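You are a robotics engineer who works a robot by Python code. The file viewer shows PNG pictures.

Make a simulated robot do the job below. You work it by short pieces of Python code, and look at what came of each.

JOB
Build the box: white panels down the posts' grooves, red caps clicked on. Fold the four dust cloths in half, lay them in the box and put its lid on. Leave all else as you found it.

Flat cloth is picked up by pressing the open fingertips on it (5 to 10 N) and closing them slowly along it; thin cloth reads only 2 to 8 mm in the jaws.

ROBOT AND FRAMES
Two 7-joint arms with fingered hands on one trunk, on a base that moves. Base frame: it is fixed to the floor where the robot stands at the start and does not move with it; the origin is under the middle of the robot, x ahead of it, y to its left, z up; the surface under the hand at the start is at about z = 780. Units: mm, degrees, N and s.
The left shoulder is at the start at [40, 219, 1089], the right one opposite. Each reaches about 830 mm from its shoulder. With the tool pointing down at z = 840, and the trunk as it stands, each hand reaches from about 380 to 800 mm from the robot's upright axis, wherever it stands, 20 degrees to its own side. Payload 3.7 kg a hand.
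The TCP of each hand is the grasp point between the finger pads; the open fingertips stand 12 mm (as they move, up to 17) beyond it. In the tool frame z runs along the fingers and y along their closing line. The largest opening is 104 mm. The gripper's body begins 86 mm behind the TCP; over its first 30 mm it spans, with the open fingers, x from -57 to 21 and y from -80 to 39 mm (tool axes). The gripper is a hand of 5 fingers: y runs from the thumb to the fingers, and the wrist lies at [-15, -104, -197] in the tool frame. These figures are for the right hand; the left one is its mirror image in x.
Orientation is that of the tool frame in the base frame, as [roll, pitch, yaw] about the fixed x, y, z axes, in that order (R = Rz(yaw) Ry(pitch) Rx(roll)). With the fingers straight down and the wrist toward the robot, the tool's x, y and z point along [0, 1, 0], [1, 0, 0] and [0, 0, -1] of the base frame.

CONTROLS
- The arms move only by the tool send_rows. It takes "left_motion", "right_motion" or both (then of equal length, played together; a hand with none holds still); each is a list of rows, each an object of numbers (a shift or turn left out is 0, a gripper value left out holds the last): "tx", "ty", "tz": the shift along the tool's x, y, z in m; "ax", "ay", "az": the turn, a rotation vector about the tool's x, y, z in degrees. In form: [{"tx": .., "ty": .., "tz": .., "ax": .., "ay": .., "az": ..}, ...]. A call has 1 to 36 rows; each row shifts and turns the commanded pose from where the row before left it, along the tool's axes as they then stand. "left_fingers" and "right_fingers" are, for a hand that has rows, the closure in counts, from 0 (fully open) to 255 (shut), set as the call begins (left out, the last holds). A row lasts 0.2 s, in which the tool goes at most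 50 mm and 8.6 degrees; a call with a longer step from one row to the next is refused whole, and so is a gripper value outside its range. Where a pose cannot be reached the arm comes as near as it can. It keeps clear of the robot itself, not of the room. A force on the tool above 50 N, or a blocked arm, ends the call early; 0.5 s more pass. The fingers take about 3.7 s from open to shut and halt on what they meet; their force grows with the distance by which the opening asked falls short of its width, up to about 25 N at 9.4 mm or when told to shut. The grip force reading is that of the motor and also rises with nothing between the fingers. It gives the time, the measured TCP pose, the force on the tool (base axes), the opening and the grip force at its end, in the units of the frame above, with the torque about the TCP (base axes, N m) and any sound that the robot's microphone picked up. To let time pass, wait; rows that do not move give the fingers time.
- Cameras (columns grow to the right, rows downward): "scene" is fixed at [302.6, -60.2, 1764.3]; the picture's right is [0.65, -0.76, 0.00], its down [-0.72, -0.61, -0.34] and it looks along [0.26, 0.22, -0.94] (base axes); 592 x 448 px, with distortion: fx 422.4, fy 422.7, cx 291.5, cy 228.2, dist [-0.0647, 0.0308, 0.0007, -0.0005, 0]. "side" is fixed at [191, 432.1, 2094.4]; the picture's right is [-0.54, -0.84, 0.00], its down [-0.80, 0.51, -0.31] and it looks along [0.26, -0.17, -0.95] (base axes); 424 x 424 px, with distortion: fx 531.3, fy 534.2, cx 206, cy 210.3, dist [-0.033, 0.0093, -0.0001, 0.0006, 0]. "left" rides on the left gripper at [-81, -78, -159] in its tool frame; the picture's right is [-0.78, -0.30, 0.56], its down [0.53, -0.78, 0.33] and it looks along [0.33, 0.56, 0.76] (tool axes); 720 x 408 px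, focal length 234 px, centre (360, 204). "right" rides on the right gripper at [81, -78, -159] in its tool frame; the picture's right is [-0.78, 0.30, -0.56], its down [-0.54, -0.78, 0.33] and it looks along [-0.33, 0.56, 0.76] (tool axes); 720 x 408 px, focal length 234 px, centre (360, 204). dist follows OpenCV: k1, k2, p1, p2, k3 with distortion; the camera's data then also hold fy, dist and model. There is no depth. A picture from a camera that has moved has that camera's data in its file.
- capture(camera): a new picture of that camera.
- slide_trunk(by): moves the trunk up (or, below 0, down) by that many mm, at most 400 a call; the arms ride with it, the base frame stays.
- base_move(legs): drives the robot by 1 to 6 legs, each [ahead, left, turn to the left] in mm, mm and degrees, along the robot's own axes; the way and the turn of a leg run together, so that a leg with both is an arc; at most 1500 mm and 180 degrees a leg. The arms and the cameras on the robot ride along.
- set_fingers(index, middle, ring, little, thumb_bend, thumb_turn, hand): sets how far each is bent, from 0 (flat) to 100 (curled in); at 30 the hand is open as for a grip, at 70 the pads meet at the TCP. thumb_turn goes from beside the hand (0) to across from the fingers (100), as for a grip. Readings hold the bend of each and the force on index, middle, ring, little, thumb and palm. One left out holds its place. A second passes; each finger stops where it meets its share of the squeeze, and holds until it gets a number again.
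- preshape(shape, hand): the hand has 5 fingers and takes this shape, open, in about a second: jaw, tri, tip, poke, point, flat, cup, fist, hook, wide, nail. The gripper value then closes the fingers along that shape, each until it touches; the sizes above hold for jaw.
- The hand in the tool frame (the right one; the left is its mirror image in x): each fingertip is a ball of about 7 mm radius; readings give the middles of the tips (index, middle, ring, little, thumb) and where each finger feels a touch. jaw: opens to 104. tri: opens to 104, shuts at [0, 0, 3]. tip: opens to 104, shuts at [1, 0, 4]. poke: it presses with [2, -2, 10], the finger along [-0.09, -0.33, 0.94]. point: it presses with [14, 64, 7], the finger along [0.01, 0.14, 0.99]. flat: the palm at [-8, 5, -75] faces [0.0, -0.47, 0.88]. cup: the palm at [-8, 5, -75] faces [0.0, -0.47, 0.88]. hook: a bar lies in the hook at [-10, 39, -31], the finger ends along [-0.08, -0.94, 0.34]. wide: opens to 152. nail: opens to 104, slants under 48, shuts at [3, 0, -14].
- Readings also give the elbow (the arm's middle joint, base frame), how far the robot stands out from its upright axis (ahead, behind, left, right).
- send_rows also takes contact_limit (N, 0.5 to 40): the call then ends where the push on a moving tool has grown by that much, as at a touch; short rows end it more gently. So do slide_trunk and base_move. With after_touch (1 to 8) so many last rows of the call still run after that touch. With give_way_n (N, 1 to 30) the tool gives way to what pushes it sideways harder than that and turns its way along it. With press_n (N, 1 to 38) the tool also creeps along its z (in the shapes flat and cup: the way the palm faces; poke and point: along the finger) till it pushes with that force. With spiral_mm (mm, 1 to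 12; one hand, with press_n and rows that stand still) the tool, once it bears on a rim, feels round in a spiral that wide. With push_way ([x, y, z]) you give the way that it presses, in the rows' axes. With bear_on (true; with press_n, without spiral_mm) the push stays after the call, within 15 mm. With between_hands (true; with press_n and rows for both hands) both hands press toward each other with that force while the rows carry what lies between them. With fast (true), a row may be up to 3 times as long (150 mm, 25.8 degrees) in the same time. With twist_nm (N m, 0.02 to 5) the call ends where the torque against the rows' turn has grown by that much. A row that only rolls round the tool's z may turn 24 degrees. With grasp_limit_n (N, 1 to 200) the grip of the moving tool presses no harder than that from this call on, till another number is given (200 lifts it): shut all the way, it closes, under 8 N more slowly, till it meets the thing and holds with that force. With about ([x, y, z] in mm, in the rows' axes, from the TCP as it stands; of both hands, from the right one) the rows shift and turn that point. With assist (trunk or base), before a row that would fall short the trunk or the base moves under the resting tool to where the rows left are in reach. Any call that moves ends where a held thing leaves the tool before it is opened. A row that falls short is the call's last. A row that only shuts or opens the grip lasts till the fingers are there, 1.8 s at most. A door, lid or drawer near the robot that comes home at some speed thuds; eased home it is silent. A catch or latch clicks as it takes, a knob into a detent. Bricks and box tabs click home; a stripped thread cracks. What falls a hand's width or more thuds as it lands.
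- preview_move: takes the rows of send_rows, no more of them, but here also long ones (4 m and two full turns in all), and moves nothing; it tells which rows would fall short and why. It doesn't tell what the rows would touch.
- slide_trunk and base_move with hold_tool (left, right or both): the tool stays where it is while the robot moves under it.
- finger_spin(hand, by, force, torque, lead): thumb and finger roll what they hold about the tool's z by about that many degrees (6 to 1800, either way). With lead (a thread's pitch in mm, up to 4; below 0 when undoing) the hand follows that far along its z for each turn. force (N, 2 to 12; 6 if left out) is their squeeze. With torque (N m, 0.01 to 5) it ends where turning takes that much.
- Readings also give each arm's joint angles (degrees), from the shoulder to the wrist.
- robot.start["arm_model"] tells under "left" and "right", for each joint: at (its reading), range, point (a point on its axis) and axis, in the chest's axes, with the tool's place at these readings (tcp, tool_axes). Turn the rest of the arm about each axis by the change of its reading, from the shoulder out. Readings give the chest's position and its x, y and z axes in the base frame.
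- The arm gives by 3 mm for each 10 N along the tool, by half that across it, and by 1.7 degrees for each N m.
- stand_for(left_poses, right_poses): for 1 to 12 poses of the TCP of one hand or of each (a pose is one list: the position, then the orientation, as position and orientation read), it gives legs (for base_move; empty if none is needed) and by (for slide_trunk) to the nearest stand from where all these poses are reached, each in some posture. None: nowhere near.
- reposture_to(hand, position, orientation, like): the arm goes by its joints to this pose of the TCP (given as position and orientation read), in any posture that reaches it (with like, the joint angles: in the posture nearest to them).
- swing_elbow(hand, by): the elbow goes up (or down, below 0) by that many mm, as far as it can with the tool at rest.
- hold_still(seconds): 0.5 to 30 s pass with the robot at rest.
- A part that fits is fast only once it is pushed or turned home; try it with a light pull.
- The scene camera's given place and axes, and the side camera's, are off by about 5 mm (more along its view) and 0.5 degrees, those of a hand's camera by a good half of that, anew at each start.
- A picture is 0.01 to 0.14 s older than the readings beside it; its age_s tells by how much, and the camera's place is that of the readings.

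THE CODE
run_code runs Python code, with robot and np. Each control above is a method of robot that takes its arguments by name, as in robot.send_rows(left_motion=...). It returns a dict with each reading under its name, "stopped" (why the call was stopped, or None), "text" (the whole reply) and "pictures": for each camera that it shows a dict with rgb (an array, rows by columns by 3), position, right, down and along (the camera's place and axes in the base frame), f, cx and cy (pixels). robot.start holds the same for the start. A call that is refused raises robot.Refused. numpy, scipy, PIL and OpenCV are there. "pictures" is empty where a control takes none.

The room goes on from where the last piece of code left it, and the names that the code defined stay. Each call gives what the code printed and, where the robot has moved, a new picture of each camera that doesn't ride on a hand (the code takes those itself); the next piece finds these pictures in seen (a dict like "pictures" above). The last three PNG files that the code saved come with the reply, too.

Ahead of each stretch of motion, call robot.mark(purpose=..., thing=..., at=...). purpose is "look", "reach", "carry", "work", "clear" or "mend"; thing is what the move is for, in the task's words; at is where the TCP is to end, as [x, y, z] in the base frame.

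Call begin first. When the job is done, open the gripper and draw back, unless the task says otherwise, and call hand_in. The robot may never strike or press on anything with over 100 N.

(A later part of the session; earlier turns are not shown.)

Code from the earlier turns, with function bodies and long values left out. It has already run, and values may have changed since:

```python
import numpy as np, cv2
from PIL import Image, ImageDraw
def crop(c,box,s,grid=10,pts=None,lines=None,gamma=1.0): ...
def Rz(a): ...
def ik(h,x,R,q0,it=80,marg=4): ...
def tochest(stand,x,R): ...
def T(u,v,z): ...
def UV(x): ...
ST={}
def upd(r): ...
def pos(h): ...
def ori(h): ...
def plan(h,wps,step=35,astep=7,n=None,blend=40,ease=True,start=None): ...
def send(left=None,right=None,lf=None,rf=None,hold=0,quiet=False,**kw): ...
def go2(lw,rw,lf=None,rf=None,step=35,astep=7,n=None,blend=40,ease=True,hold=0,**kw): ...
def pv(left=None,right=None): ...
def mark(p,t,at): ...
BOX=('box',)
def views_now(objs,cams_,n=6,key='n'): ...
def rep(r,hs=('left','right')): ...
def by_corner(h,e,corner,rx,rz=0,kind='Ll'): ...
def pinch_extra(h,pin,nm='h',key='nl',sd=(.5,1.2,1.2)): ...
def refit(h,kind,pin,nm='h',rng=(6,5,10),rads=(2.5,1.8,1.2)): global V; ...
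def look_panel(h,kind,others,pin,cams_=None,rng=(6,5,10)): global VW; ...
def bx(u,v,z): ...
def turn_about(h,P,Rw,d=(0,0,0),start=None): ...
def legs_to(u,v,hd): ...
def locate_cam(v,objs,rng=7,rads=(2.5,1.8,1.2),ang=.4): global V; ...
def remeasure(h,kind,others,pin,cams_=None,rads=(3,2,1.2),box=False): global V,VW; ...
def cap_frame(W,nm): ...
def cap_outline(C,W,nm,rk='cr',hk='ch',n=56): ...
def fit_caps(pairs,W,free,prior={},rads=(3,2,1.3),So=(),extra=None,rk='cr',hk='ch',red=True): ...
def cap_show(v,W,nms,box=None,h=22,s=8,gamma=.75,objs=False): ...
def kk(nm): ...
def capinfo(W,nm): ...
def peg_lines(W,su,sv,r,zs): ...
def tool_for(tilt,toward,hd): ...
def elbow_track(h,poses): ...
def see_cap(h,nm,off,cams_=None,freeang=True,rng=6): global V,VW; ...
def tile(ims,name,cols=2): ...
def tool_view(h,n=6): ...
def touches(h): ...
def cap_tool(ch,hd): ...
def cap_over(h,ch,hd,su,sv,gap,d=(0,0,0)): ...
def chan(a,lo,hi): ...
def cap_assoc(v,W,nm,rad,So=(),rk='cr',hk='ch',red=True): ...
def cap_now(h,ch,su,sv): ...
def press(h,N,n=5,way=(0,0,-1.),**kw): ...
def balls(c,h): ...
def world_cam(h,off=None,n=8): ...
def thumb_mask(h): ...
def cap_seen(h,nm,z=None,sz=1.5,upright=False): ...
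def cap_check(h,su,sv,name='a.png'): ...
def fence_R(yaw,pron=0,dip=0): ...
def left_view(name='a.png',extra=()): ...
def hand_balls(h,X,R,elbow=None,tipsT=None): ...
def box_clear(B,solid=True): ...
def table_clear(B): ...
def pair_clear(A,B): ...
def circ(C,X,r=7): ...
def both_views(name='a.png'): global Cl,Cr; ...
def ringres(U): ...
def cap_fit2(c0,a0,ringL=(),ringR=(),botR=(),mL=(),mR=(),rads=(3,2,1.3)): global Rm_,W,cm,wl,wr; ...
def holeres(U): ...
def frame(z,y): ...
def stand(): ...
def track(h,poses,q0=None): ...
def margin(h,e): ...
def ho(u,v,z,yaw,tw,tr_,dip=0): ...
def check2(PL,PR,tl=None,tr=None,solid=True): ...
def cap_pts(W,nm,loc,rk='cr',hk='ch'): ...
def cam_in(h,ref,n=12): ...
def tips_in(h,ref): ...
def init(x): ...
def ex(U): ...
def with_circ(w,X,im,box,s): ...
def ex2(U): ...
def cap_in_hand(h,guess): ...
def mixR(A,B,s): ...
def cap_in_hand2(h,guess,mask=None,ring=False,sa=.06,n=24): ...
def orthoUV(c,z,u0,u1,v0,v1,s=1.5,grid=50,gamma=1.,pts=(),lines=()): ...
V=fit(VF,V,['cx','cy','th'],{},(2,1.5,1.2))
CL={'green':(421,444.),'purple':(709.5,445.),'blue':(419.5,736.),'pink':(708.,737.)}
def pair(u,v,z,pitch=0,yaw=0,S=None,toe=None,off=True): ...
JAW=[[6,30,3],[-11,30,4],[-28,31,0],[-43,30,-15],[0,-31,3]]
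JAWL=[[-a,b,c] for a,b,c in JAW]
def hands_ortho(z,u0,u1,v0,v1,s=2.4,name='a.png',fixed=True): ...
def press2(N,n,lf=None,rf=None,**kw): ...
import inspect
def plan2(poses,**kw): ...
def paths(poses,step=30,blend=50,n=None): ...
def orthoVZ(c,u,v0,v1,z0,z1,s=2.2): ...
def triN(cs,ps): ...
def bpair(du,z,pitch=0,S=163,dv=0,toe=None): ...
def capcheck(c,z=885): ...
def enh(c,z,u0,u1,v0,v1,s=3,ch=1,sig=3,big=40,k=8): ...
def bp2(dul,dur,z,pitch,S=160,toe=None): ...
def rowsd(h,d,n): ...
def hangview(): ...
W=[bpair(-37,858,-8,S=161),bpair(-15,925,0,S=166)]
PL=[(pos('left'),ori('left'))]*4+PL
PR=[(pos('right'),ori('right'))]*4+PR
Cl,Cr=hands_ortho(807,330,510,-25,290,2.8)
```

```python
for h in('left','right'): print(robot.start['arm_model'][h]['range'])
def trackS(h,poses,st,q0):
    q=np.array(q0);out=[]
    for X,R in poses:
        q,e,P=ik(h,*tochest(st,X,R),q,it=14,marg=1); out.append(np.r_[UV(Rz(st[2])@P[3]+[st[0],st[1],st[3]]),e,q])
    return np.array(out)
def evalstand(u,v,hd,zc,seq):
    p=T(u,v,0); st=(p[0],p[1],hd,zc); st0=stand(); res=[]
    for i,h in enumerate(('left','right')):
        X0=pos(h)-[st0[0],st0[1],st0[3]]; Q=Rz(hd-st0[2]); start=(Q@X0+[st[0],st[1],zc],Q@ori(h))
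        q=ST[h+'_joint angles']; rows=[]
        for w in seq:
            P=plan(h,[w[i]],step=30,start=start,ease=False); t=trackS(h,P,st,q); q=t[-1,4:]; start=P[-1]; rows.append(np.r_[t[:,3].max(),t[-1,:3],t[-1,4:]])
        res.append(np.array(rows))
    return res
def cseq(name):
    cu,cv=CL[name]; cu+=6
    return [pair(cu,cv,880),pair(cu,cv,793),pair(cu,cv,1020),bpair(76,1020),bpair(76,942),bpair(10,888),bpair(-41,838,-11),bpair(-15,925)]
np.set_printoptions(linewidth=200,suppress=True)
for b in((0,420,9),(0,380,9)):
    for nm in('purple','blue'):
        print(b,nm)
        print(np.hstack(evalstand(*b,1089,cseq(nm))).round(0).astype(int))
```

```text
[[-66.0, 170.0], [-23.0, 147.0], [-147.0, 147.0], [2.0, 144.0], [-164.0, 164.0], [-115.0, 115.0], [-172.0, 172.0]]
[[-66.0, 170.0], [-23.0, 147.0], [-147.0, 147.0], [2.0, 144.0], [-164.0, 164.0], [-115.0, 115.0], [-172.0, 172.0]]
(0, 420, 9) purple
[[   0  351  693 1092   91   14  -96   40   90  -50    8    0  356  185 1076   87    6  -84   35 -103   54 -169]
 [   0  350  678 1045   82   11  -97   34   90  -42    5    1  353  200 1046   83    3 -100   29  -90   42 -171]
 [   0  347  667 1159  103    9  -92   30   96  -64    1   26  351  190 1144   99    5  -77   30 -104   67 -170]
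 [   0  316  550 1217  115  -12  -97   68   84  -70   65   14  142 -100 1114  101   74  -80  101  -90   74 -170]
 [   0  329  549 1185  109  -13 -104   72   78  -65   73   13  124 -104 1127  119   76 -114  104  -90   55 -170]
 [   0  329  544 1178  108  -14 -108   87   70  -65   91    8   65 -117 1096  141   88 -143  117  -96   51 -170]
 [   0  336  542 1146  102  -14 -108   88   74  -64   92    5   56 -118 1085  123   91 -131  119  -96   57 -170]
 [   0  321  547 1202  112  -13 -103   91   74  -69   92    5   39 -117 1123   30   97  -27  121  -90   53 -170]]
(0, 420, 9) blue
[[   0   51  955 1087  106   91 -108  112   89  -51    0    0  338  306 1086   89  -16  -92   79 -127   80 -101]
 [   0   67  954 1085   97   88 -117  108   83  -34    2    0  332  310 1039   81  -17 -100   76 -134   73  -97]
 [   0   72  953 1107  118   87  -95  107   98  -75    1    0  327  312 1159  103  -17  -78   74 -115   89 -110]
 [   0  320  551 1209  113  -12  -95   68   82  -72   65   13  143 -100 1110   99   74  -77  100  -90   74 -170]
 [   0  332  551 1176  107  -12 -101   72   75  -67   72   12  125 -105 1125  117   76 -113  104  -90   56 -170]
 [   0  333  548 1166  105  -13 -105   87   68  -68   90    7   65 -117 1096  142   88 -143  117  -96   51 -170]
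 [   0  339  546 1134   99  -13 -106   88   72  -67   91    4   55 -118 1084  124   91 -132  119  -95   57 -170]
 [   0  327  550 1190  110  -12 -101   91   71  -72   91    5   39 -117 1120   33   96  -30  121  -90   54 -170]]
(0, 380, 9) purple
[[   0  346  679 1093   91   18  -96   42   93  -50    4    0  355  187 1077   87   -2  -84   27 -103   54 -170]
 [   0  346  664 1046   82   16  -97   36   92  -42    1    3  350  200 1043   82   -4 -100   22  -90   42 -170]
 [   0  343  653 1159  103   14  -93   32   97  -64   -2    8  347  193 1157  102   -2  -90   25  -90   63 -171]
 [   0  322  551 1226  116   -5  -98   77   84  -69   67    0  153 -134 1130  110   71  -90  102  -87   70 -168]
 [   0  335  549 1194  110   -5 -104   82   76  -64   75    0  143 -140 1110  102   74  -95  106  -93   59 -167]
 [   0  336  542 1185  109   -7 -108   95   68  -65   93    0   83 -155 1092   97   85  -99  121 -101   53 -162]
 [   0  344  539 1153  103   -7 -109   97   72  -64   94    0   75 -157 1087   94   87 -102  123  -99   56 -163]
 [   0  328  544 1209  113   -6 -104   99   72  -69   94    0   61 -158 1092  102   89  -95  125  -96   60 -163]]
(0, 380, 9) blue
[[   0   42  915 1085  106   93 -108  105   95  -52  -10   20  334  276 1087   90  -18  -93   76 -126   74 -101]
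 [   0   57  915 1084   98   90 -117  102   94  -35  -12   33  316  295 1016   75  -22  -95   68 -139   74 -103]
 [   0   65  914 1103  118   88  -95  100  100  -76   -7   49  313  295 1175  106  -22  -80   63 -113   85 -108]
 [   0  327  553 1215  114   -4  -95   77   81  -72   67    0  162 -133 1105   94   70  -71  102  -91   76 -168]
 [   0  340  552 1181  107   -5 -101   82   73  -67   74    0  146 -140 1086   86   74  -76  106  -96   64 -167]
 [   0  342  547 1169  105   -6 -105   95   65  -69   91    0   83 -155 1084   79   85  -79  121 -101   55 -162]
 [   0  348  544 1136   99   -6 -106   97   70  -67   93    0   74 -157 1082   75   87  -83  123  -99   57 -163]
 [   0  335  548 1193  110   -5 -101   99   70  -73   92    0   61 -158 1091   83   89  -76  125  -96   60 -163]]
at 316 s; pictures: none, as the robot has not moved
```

```python
def pseq(name,toe=20):
    cu,cv=CL[name]; cu+=6
    return [pair(cu,cv,860,toe=toe),pair(cu,cv,790,toe=toe),pair(cu-20,cv,900,toe=toe),pair(cu-150,cv,1025,toe=toe)]
for b in((0,445,9),(15,445,9),(15,400,9),(15,400,14),(15,360,16)):
    print(b); print(np.hstack(evalstand(*b,1089,pseq('purple'))).round(0).astype(int))
VS=views_now([BOX],('scene','side'));Cs,Cd=[v.C(V) for v in VS]
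tile([orthoUV(c,0,-500,700,-400,1400,.5,grid=100) for c in(Cs,Cd)],'a.png')
tile([Image.fromarray(Cl['rgb']),Image.fromarray(Cr['rgb'])],'b.png')
```

```text
(0, 445, 9)
[[   0  354  699 1081   89   10  -97   38   89  -48   10    0  353  190 1065   85   10  -85   37 -102   52 -170]
 [   0  352  682 1042   82    7  -97   31   89  -42    6    2  353  203 1047   83    7 -101   33  -90   41 -171]
 [   0  348  729 1109   94   16  -98   50   87  -51   18    0  349  161 1115   95   15 -101   50  -91   50 -162]
 [   0  297  816 1193  112   32  -98   90   85  -65   41    0  295   75 1203  115   32 -101   90  -93   63 -138]]
(15, 445, 9)
[[   0  366  721 1087   90   14  -99   47   86  -48   17    0  365  167 1065   85   14  -86   47 -105   53 -164]
 [   0  365  709 1049   83   12 -100   42   84  -41   15    0  362  179 1030   79   12  -87   42 -106   46 -166]
 [   0  359  746 1114   95   19  -99   57   84  -51   23    0  360  142 1086   89   19  -86   57 -106   58 -158]
 [   0  307  823 1194  113   34  -97   94   84  -66   44    0  322   66 1152  103   33  -83   93 -103   75 -138]]
(15, 400, 9)
[[   0  358  707 1088   90   20  -99   49   88  -47   13    0  370  159 1066   85    7  -86   42 -106   53 -162]
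 [   0  359  695 1051   83   18 -100   45   87  -41   11    0  365  172 1030   79    5  -87   36 -108   46 -164]
 [   0  349  730 1114   95   24  -99   59   87  -51   19    0  368  132 1087   89   12  -86   53 -107   58 -155]
 [   0  288  808 1188  113   40  -98   95   86  -65   38    0  338   56 1156  103   26  -83   91 -105   76 -134]]
(15, 400, 14)
[[   0  346  679 1080   88    9  -96   38   91  -48    5    0  386  135 1067   86   17  -87   53 -109   54 -155]
 [   0  345  663 1041   81    6  -96   31   91  -42    0    0  383  145 1032   79   16  -89   48 -111   47 -155]
 [   0  338  710 1108   94   15  -97   50   89  -51   13    0  382  114 1087   89   21  -87   62 -109   59 -150]
 [   0  277  799 1190  112   33  -97   90   88  -64   36    0  353   49 1153  103   33  -83   96 -105   78 -131]]
(15, 360, 16)
[[   0  337  648 1077   88    9  -94   33   95  -49   -4    0  396  121 1067   86   15  -88   51 -111   55 -151]
 [   0  337  627 1038   81    5  -93   25   96  -43  -10    0  392  131 1032   79   13  -90   47 -114   48 -151]
 [   0  327  683 1105   93   15  -96   47   93  -51    5    0  395  101 1088   90   19  -87   61 -111   60 -146]
 [   0  257  778 1186  111   35  -97   89   90  -63   29    0  372   40 1156  103   30  -83   94 -107   80 -127]]
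at 316 s; pictures: a.png, b.png
```

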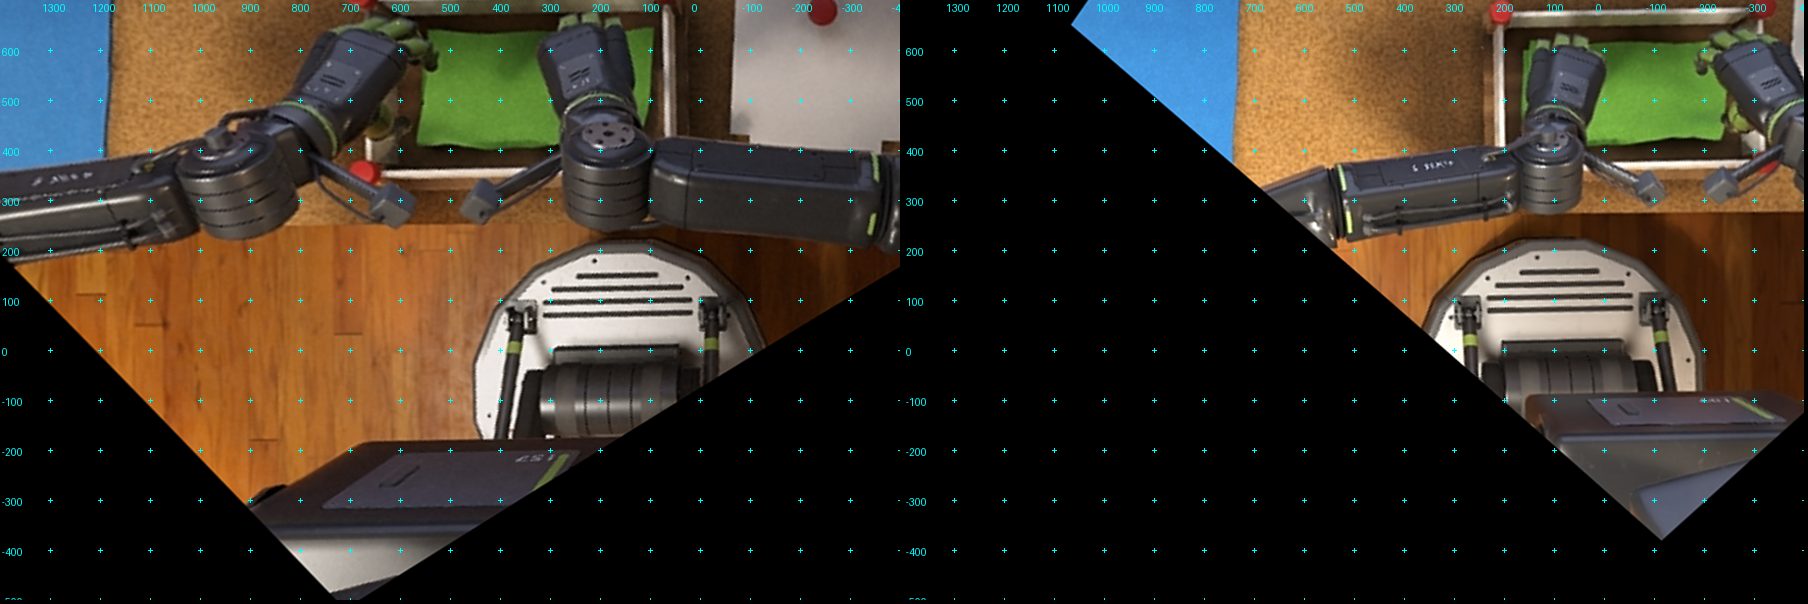

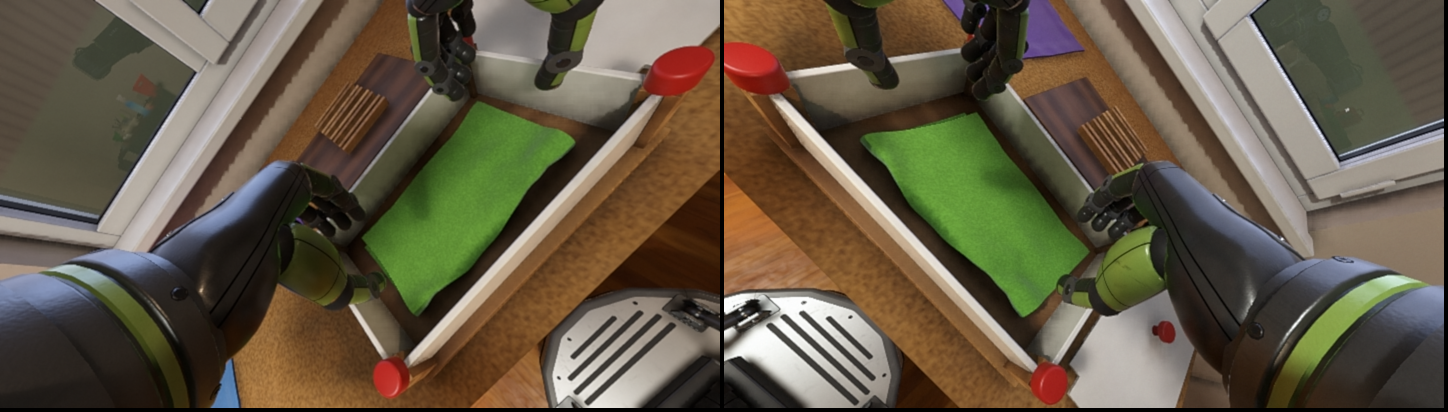

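```python
def pseq(name,toe=20):
    cu,cv=CL[name]; cu+=6
    return [pair(cu,cv,860,2.5,toe=toe),pair(cu,cv,790,2.5,toe=toe),pair(cu-20,cv,900,toe=toe),pair(cu-150,cv,1025,toe=toe)]
for b in((0,420,12),(0,400,12),(0,420,10.2)):
    print(b); print(np.hstack(evalstand(*b,1089,pseq('purple'))).round(0).astype(int))
print(legs_to(0,415,11.5))
tile([orthoUV(c,783,560,860,290,600,2.5) for c in(Cs,Cd)],'a.png')
```

```text
(0, 420, 12)
[[   0  341  687 1078   88    9  -96   37   89  -46    7    0  363  155 1064   85   15  -87   47 -108   51 -160]
 [   0  339  669 1039   81    6  -96   30   89  -39    3    0  360  168 1029   79   13  -88   42 -110   44 -161]
 [   0  337  707 1105   93   13  -97   45   89  -52   12    0  362  140 1086   89   18  -86   54 -106   58 -158]
 [   0  281  802 1190  111   32  -97   88   87  -64   37    0  329   62 1152  102   32  -83   91 -104   76 -136]]
(0, 400, 12)
[[   0  338  681 1079   88   12  -96   39   90  -45    5    0  365  152 1064   85   12  -87   45 -109   51 -159]
 [   0  338  664 1040   81    9  -96   32   90  -39    1    0  361  165 1029   79   10  -88   40 -110   44 -160]
 [   0  334  700 1105   93   15  -97   46   90  -51   10    0  364  136 1086   89   15  -86   52 -107   58 -157]
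 [   0  273  795 1188  111   34  -97   88   88  -64   34    0  336   58 1153  102   29  -83   90 -105   77 -135]]
(0, 420, 10.2)
[[   0  346  698 1082   89   13  -97   42   88  -45   11    0  358  165 1064   85   11  -86   43 -107   50 -163]
 [   0  345  683 1043   82   11  -98   36   87  -39    8    0  354  179 1028   79    9  -87   38 -108   43 -165]
 [   0  341  716 1108   94   17  -97   49   88  -51   14    0  356  148 1086   89   14  -86   50 -105   57 -160]
 [   0  285  806 1190  112   34  -97   90   86  -65   38    0  324   65 1153  102   30  -83   89 -104   76 -137]]
[[37.7, 292.9, 1.3]]
at 316 s; pictures: a.png
```

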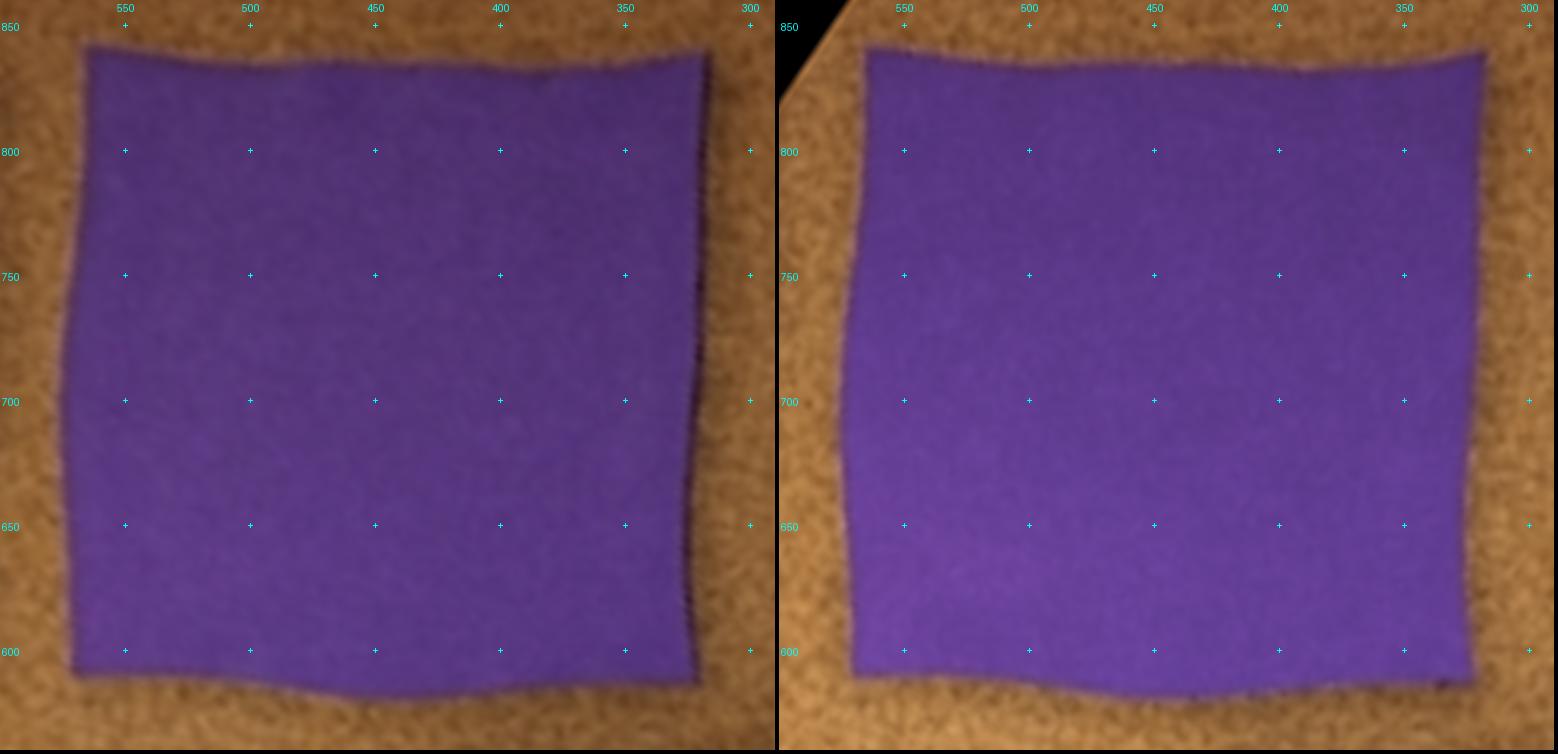

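```python
mark('reach','purple dust cloth',pair(715,445,793)[1][0])
lg=legs_to(0,412,10.2);print(lg)
r=upd(robot.base_move(legs=lg));rep(r);print(ST['robot x, y, heading'],UV(np.r_[ST['robot x, y, heading'][:2],0]),ST['chest position'])
```

```text
[[34.3, 290.3, 0.0]]
t=318.2 left p=[341.4 571.6 924.7] uv=[426.61 511.16] head=-10.30 z=[-0.0, -0.002, -1.0] F=[-0.3, -0.1, -0.3] M=[0.01, -0.06, 0.02] w=45.5 gf=0.0 ff=[0.1, 0.1, 0.1, 0.1, 0.0, 0.0] q=[106.4, 43.4, -101.3, 127.1, 64.6, -67.7, 71.0]
t=318.2 right p=[371.6 403.1 925.8] uv=[430.08 340.01] head=30.00 z=[-0.004, -0.004, -1.0] F=[-0.2, 0.0, -0.5] M=[0.04, -0.06, -0.02] w=44.9 gf=0.1 ff=[0.0, 0.1, 0.1, 0.0, 0.1, 0.1] q=[93.6, 43.3, -86.7, 126.7, -117.9, 77.1, -113.5]
  elbow left [ 266.25  843.64 1156.  ]
  elbow right [ 289.36   -1.28 1106.9 ]
[-65.3, 408.6, 10.1] [ -0.58 413.78   0.  ] [-64.9, 412.1, 1089.9]
at 318 s; pictures: scene, side
```

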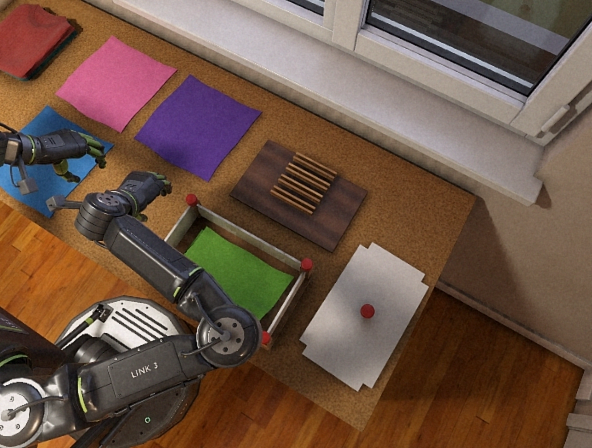

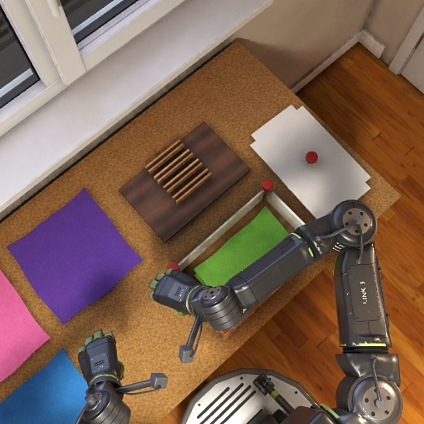

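```python
def pin(name,z,pitch=2.5,S=168,du=(7,5)):
    cu,cv=CL[name]; return [pair(cu+du[0],cv,z,pitch,S=S)[0],pair(cu+du[1],cv,z,pitch,S=S)[1]]
W=[pair(580,440,915,1),pin('purple',826)]
PL,PR=paths(W,step=35,blend=70)
check2(PL,PR,JAWL,JAW); pv(PL,PR)
r=send(left=PL,right=PR,lf=185,rf=185,hold=1)
Cl,Cr=hands_ortho(783,560,870,290,600,2.2)
```

```text
rows: boxL boxR tabL tabR pair errL errR elbL elbR
[[ 190  191  196  205  217  226  217  207  202  202  203]
 [  41   41   43   40   44   62   83  102  107   97   91]
 [ 134  133  130  127  120  109   94   76   57   42   35]
 [ 136  134  131  128  121  109   94   76   58   43   36]
 [  20   20   20   21   21   22   22   22   22   22   22]
 [   0    0    0    0    0    0    0    0    0    0    0]
 [   0    0    0    0    0    0    0    0    0    0    0]
 [1154 1151 1148 1144 1138 1129 1118 1103 1087 1072 1063]
 [1105 1103 1101 1099 1094 1088 1080 1070 1059 1051 1047]]
[ 346.05  691.55 1063.22    0.     85.32   12.66  -97.62   39.95   86.97  -42.06    9.36] [ 356.33  167.74 1046.68    0.     81.8    10.01  -86.98   41.47 -108.38   47.19 -162.6 ]
every row is in reach
t=321.0 left p=[624.5 637.4 825.9] uv=[716.52 531.86] head=-10.83 z=[0.042, 0.006, -0.999] F=[0.0, -0.4, -0.5] M=[0.04, -0.04, 0.04] w=28.1 gf=0.1 ff=[0.1, 0.0, 0.0, 0.0, 0.0, 0.1] q=[85.5, 13.8, -96.5, 42.3, 84.4, -42.8, 11.6]
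t=321.0 right p=[649.  464.4 826.2] uv=[713.66 357.16] head=29.04 z=[0.046, 0.007, -0.999] F=[-0.2, 0.2, -0.4] M=[0.0, -0.05, -0.03] w=27.7 gf=0.0 ff=[0.0, 0.0, 0.0, 0.1, 0.0, 0.0] q=[82.1, 11.2, -87.0, 43.9, -109.3, 47.5, -161.3]
  > left joints allow a turn about the tool's z of: [10.0, -60.0]
  > right joints allow a turn about the tool's z of: [50.0, 0.0]
  elbow left [ 345.26  697.48 1063.  ]
  elbow right [ 354.76  161.69 1047.1 ]
at 321 s; pictures: scene, side, a.png
```

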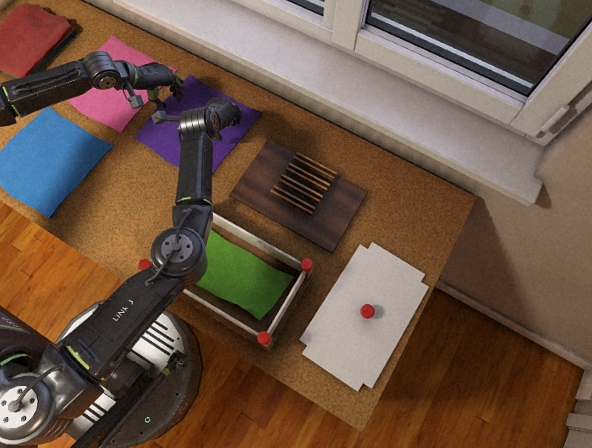

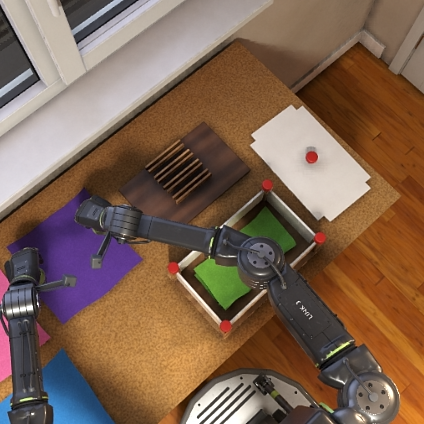

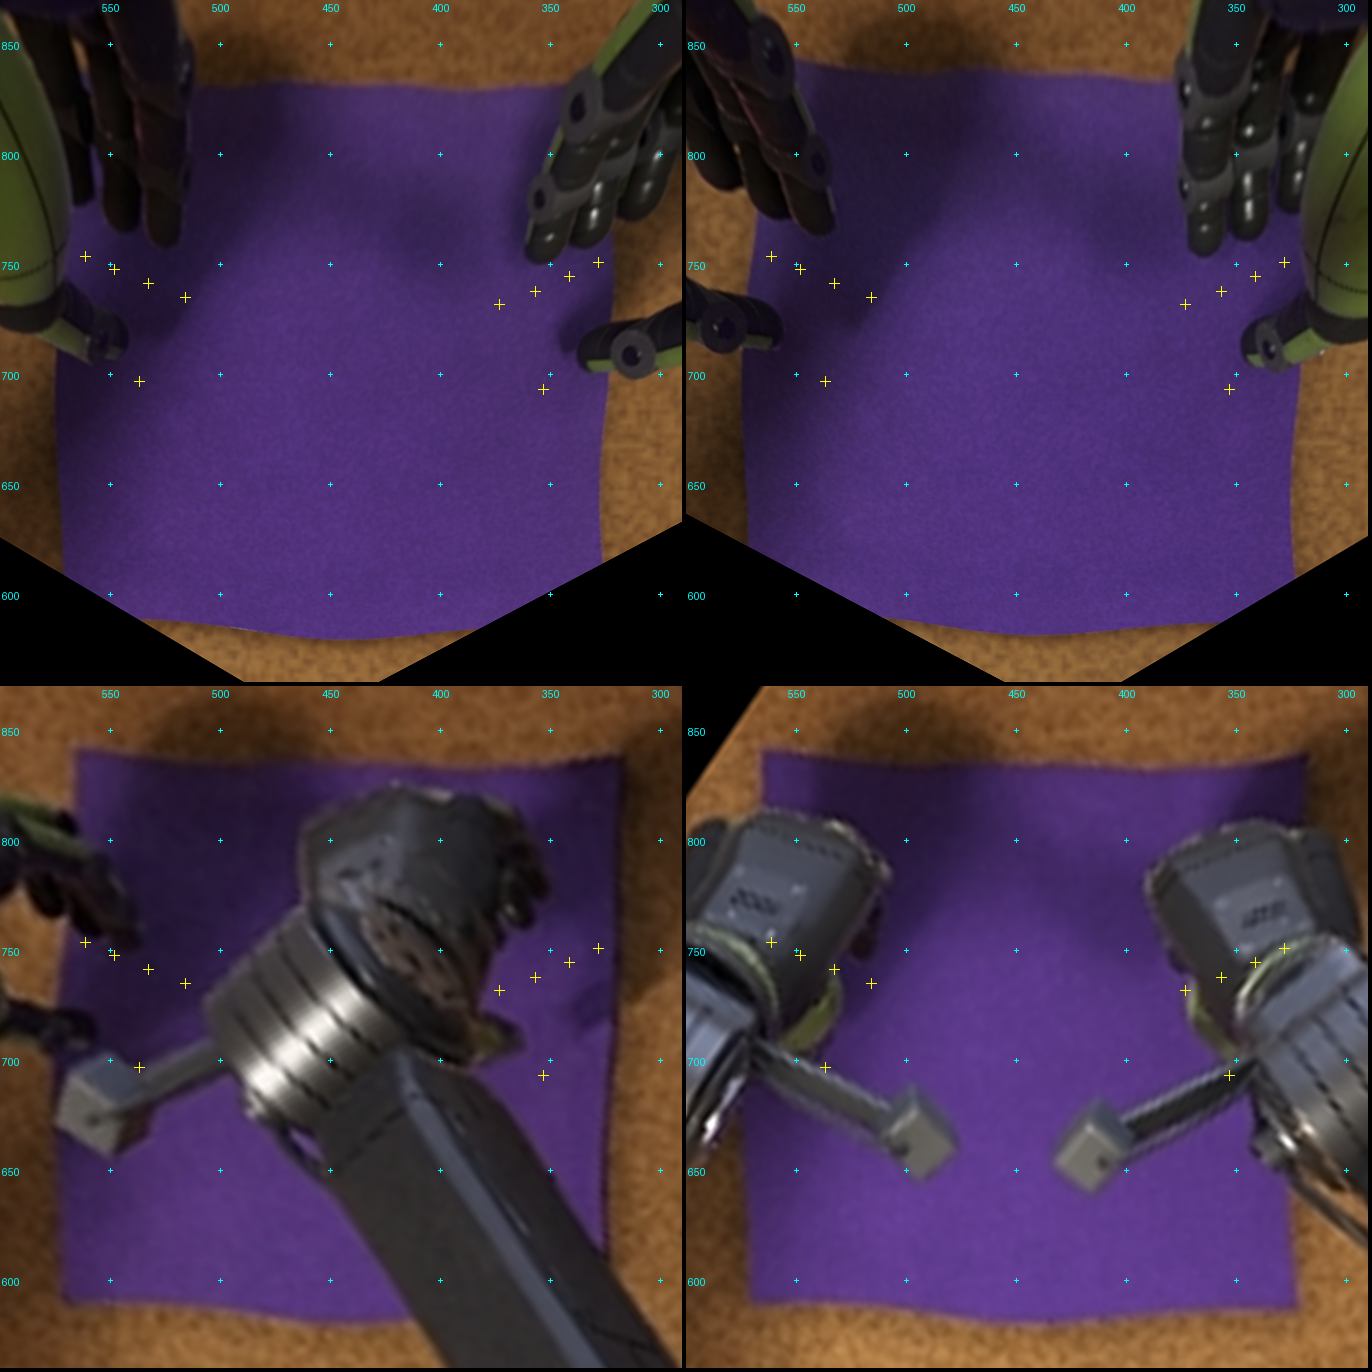

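```python
A=pin('purple',796,du=(5.8,6.6))
r=go2([A[0]],[A[1]],step=10)
mark('work','purple dust cloth: pinch up its midline',A[1][0])
r=press2(6,4)
Cl,Cr=hands_ortho(783,560,870,290,600,2.2,fixed=False)
```

```text
t=323.2 left p=[622.5 637.  795.9] uv=[714.48 531.78] head=-10.83 z=[0.042, 0.006, -0.999] F=[-0.2, -0.1, -0.5] M=[0.0, -0.06, 0.01] w=28.1 gf=0.1 ff=[0.1, 0.0, 0.0, 0.0, 0.1, 0.0] q=[82.5, 13.1, -96.3, 40.8, 83.0, -40.3, 11.4]
t=323.2 right p=[650.7 465.3 796.6] uv=[715.48 357.78] head=29.04 z=[0.047, 0.006, -0.999] F=[0.2, 0.6, 0.5] M=[-0.02, -0.02, -0.04] w=28.4 gf=0.0 ff=[0.0, 0.0, 0.0, 0.0, 0.0, 0.1] q=[79.4, 9.5, -87.4, 40.3, -109.5, 44.3, -162.7]
  > left joints allow a turn about the tool's z of: [10.0, -60.0]
  > right joints allow a turn about the tool's z of: [50.0, 0.0]
  elbow left [ 343.75  693.67 1045.8 ]
  elbow right [ 353.16  170.76 1031.9 ]
t=324.5 left p=[622.8 637.3 791.4] uv=[714.83 532.03] head=-11.34 z=[0.042, 0.008, -0.999] F=[-1.4, 1.2, 5.3] M=[0.02, 0.05, 0.01] w=29.0 gf=0.1 ff=[0.0, 0.0, 0.0, 0.1, 0.0, 0.0] q=[81.6, 12.1, -95.4, 38.5, 84.0, -40.1, 8.7]
t=324.5 right p=[650.9 466.  794.9] uv=[715.78 358.44] head=29.04 z=[0.046, 0.007, -0.999] F=[0.1, -0.7, 6.7] M=[-0.11, 0.1, -0.02] w=29.7 gf=0.0 ff=[0.0, 0.0, 0.1, 0.0, 0.1, 0.0] q=[79.1, 8.6, -87.2, 38.4, -108.8, 44.0, -164.0]
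  > left_mean force: [-0.73, 0.4, 2.74]
  > right_mean force: [0.1, -0.22, 3.93]
  > left joints allow a turn about the tool's z of: [0.0, -60.0]
  > right joints allow a turn about the tool's z of: [50.0, 0.0]
  elbow left [ 345.05  688.5  1042.1 ]
  elbow right [ 353.97  175.89 1031.1 ]
at 325 s; pictures: scene, side, a.png
```

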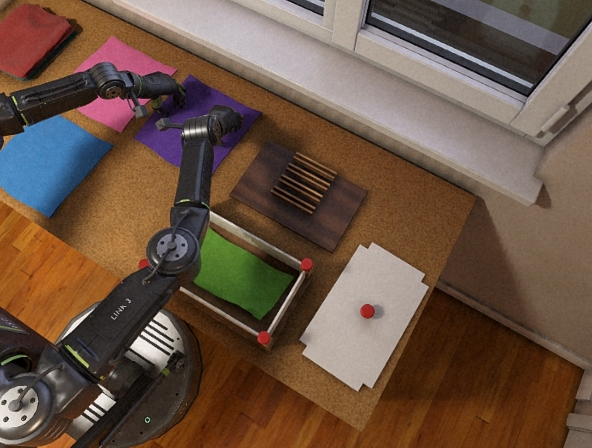

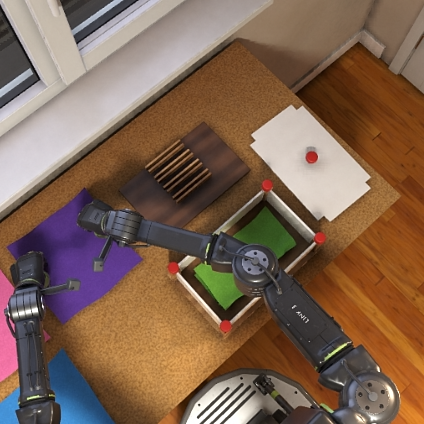

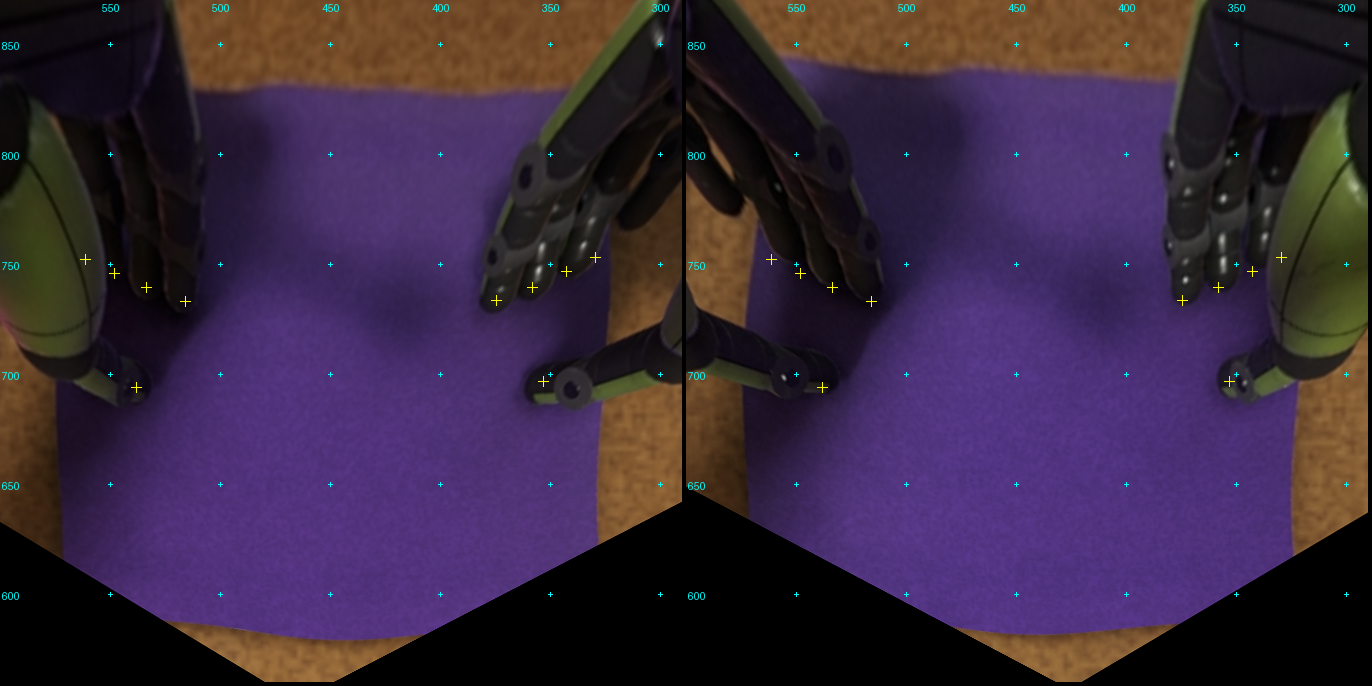

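```python
r=press2(6.5,8,lf=255,rf=255)
print(ST['left_fingertips'],ST['right_fingertips'])
Cl,Cr=hands_ortho(783,560,870,290,600,2.2,fixed=False)
tile([crop(Cl,(250,20,650,370),2.2,grid=0,gamma=.7),crop(Cr,(70,20,470,370),2.2,grid=0,gamma=.7)],'b.png')
```

```text
t=327.7 left p=[623.7 633.9 791.4] uv=[715.19 528.53] head=-11.53 z=[0.047, 0.003, -0.999] F=[0.2, -3.3, 6.6] M=[0.03, -0.05, 0.0] w=0.0 gf=24.3 ff=[0.0, 0.0, 0.0, 0.0, 0.0, 0.1] q=[81.4, 12.0, -95.3, 38.5, 83.9, -39.7, 8.7]
t=327.7 right p=[650.8 465.7 792. ] uv=[715.64 358.16] head=29.13 z=[0.043, 0.01, -0.999] F=[-0.2, 0.5, 6.7] M=[-0.03, -0.03, -0.03] w=0.0 gf=24.9 ff=[0.1, 0.2, 0.0, 0.0, 0.1, 0.0] q=[78.9, 8.3, -87.0, 37.8, -108.4, 43.7, -164.6]
  > left_mean force: [0.13, -1.73, 5.78]
  > right_mean force: [-0.67, 0.22, 5.03]
  > left joints allow a turn about the tool's z of: [0.0, -50.0]
  > right joints allow a turn about the tool's z of: [50.0, 0.0]
  elbow left [ 344.81  687.63 1041.  ]
  elbow right [ 352.93  176.97 1029.1 ]
[[-6.5, -1.8, 2.3], [13.7, 1.2, 3.5], [28.5, 0.1, 0.6], [42.0, 2.3, -12.5], [0.7, -9.4, 0.8]] [[5.9, -3.1, 2.7], [-12.0, -2.9, 2.5], [-28.2, -1.4, 0.3], [-42.8, 2.2, -11.9], [-1.2, -5.2, 0.7]]
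at 328 s; pictures: scene, side, a.png, b.png
```

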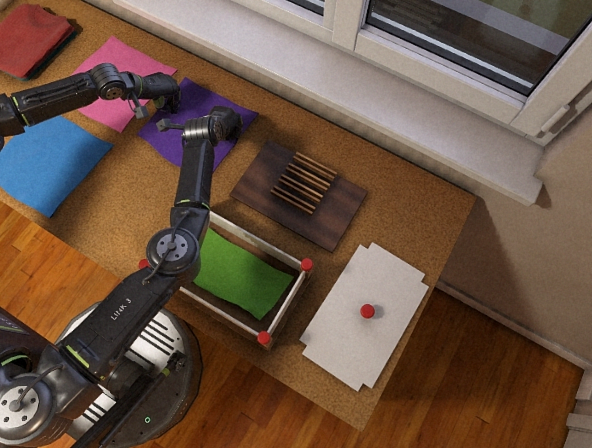

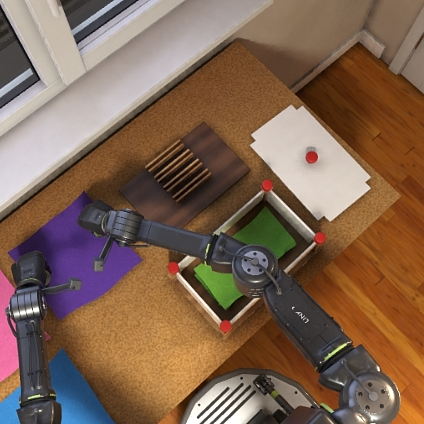

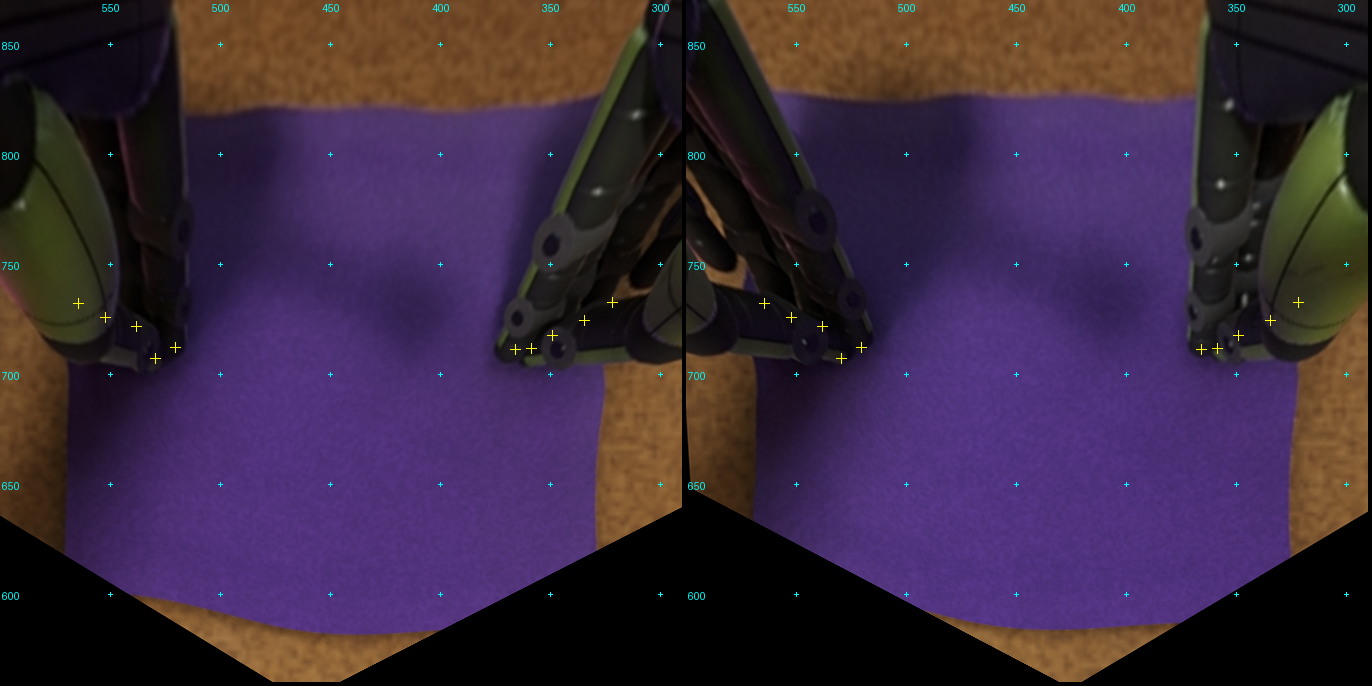

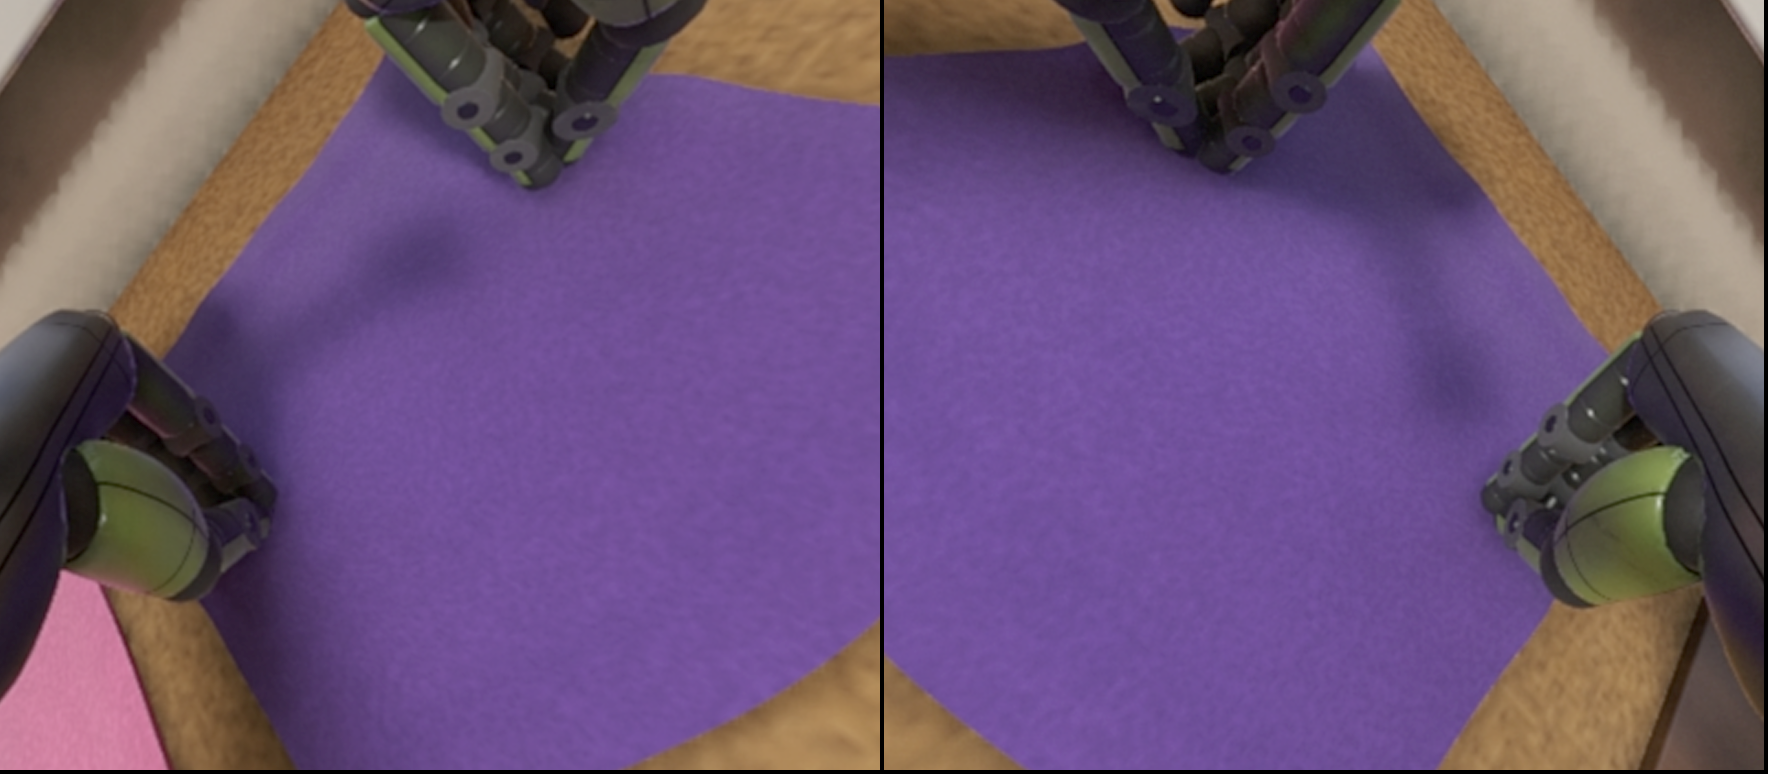

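```python
A=pin('purple',806,du=(5.8,6.6))
mark('mend','purple dust cloth: pinch again, wider',pin('purple',792)[1][0])
PL,PR=paths([A],step=8)
r=send(left=PL,right=PR)
r=upd(robot.send_rows(left_motion=[{'tx':0.}],right_motion=[{'tx':0.}],left_fingers=130,right_fingers=130)); rep(r)
Cl,Cr=hands_ortho(783,560,870,290,600,2.2)
```

```text
STOPPED: stopped in row 2 (right hand): the held thing left the tool; the commanded pose is now the measured one
t=328.6 left p=[622.2 640.6 799.6] uv=[714.75 535.38] head=-10.64 z=[0.039, 0.01, -0.999] F=[-0.2, -0.5, -0.6] M=[0.02, -0.07, 0.03] w=0.0 gf=25.0 ff=[0.0, 0.0, 0.1, 0.1, 0.1, 0.1] q=[82.7, 13.5, -95.7, 41.1, 82.5, -41.1, 11.4]
t=328.6 right p=[651.4 465.6 801.7] uv=[716.22 357.97] head=29.03 z=[0.04, 0.006, -0.999] F=[0.0, 0.1, -0.4] M=[0.02, -0.03, -0.02] w=0.0 gf=25.0 ff=[0.0, 0.0, 0.0, 0.1, 0.0, 0.0] q=[79.9, 9.3, -87.1, 39.8, -108.6, 45.0, -163.5]
  > left joints allow a turn about the tool's z of: [10.0, -60.0]
  > right joints allow a turn about the tool's z of: [50.0, 0.0]
  > stopped in row 2 (right hand): the held thing left the tool; the commanded pose is now the measured one
  elbow left [ 344.21  696.63 1047.1 ]
  elbow right [ 354.19  171.5  1035.  ]
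t=329.9 left p=[622.2 640.4 799.3] uv=[714.72 535.18] head=-10.64 z=[0.039, 0.01, -0.999] F=[0.0, -0.3, -0.6] M=[0.02, -0.05, 0.03] w=50.2 gf=0.1 ff=[0.0, 0.1, 0.0, 0.1, 0.0, 0.1] q=[82.7, 13.5, -95.7, 41.1, 82.5, -41.1, 11.4]
t=329.9 right p=[651.4 465.4 801.8] uv=[716.18 357.77] head=29.03 z=[0.04, 0.006, -0.999] F=[-0.2, 0.4, -0.4] M=[-0.02, -0.05, -0.04] w=50.5 gf=0.0 ff=[0.1, 0.1, 0.1, 0.0, 0.1, 0.0] q=[79.9, 9.3, -87.2, 39.9, -108.6, 45.0, -163.4]
  > left_mean force: [-0.11, -0.36, -0.55]
  > right_mean force: [-0.21, 0.34, -0.41]
  > left joints allow a turn about the tool's z of: [10.0, -60.0]
  > right joints allow a turn about the tool's z of: [50.0, 0.0]
  elbow left [ 344.07  695.74 1047.  ]
  elbow right [ 354.19  171.5  1035.  ]
at 330 s; pictures: scene, side, a.png
```

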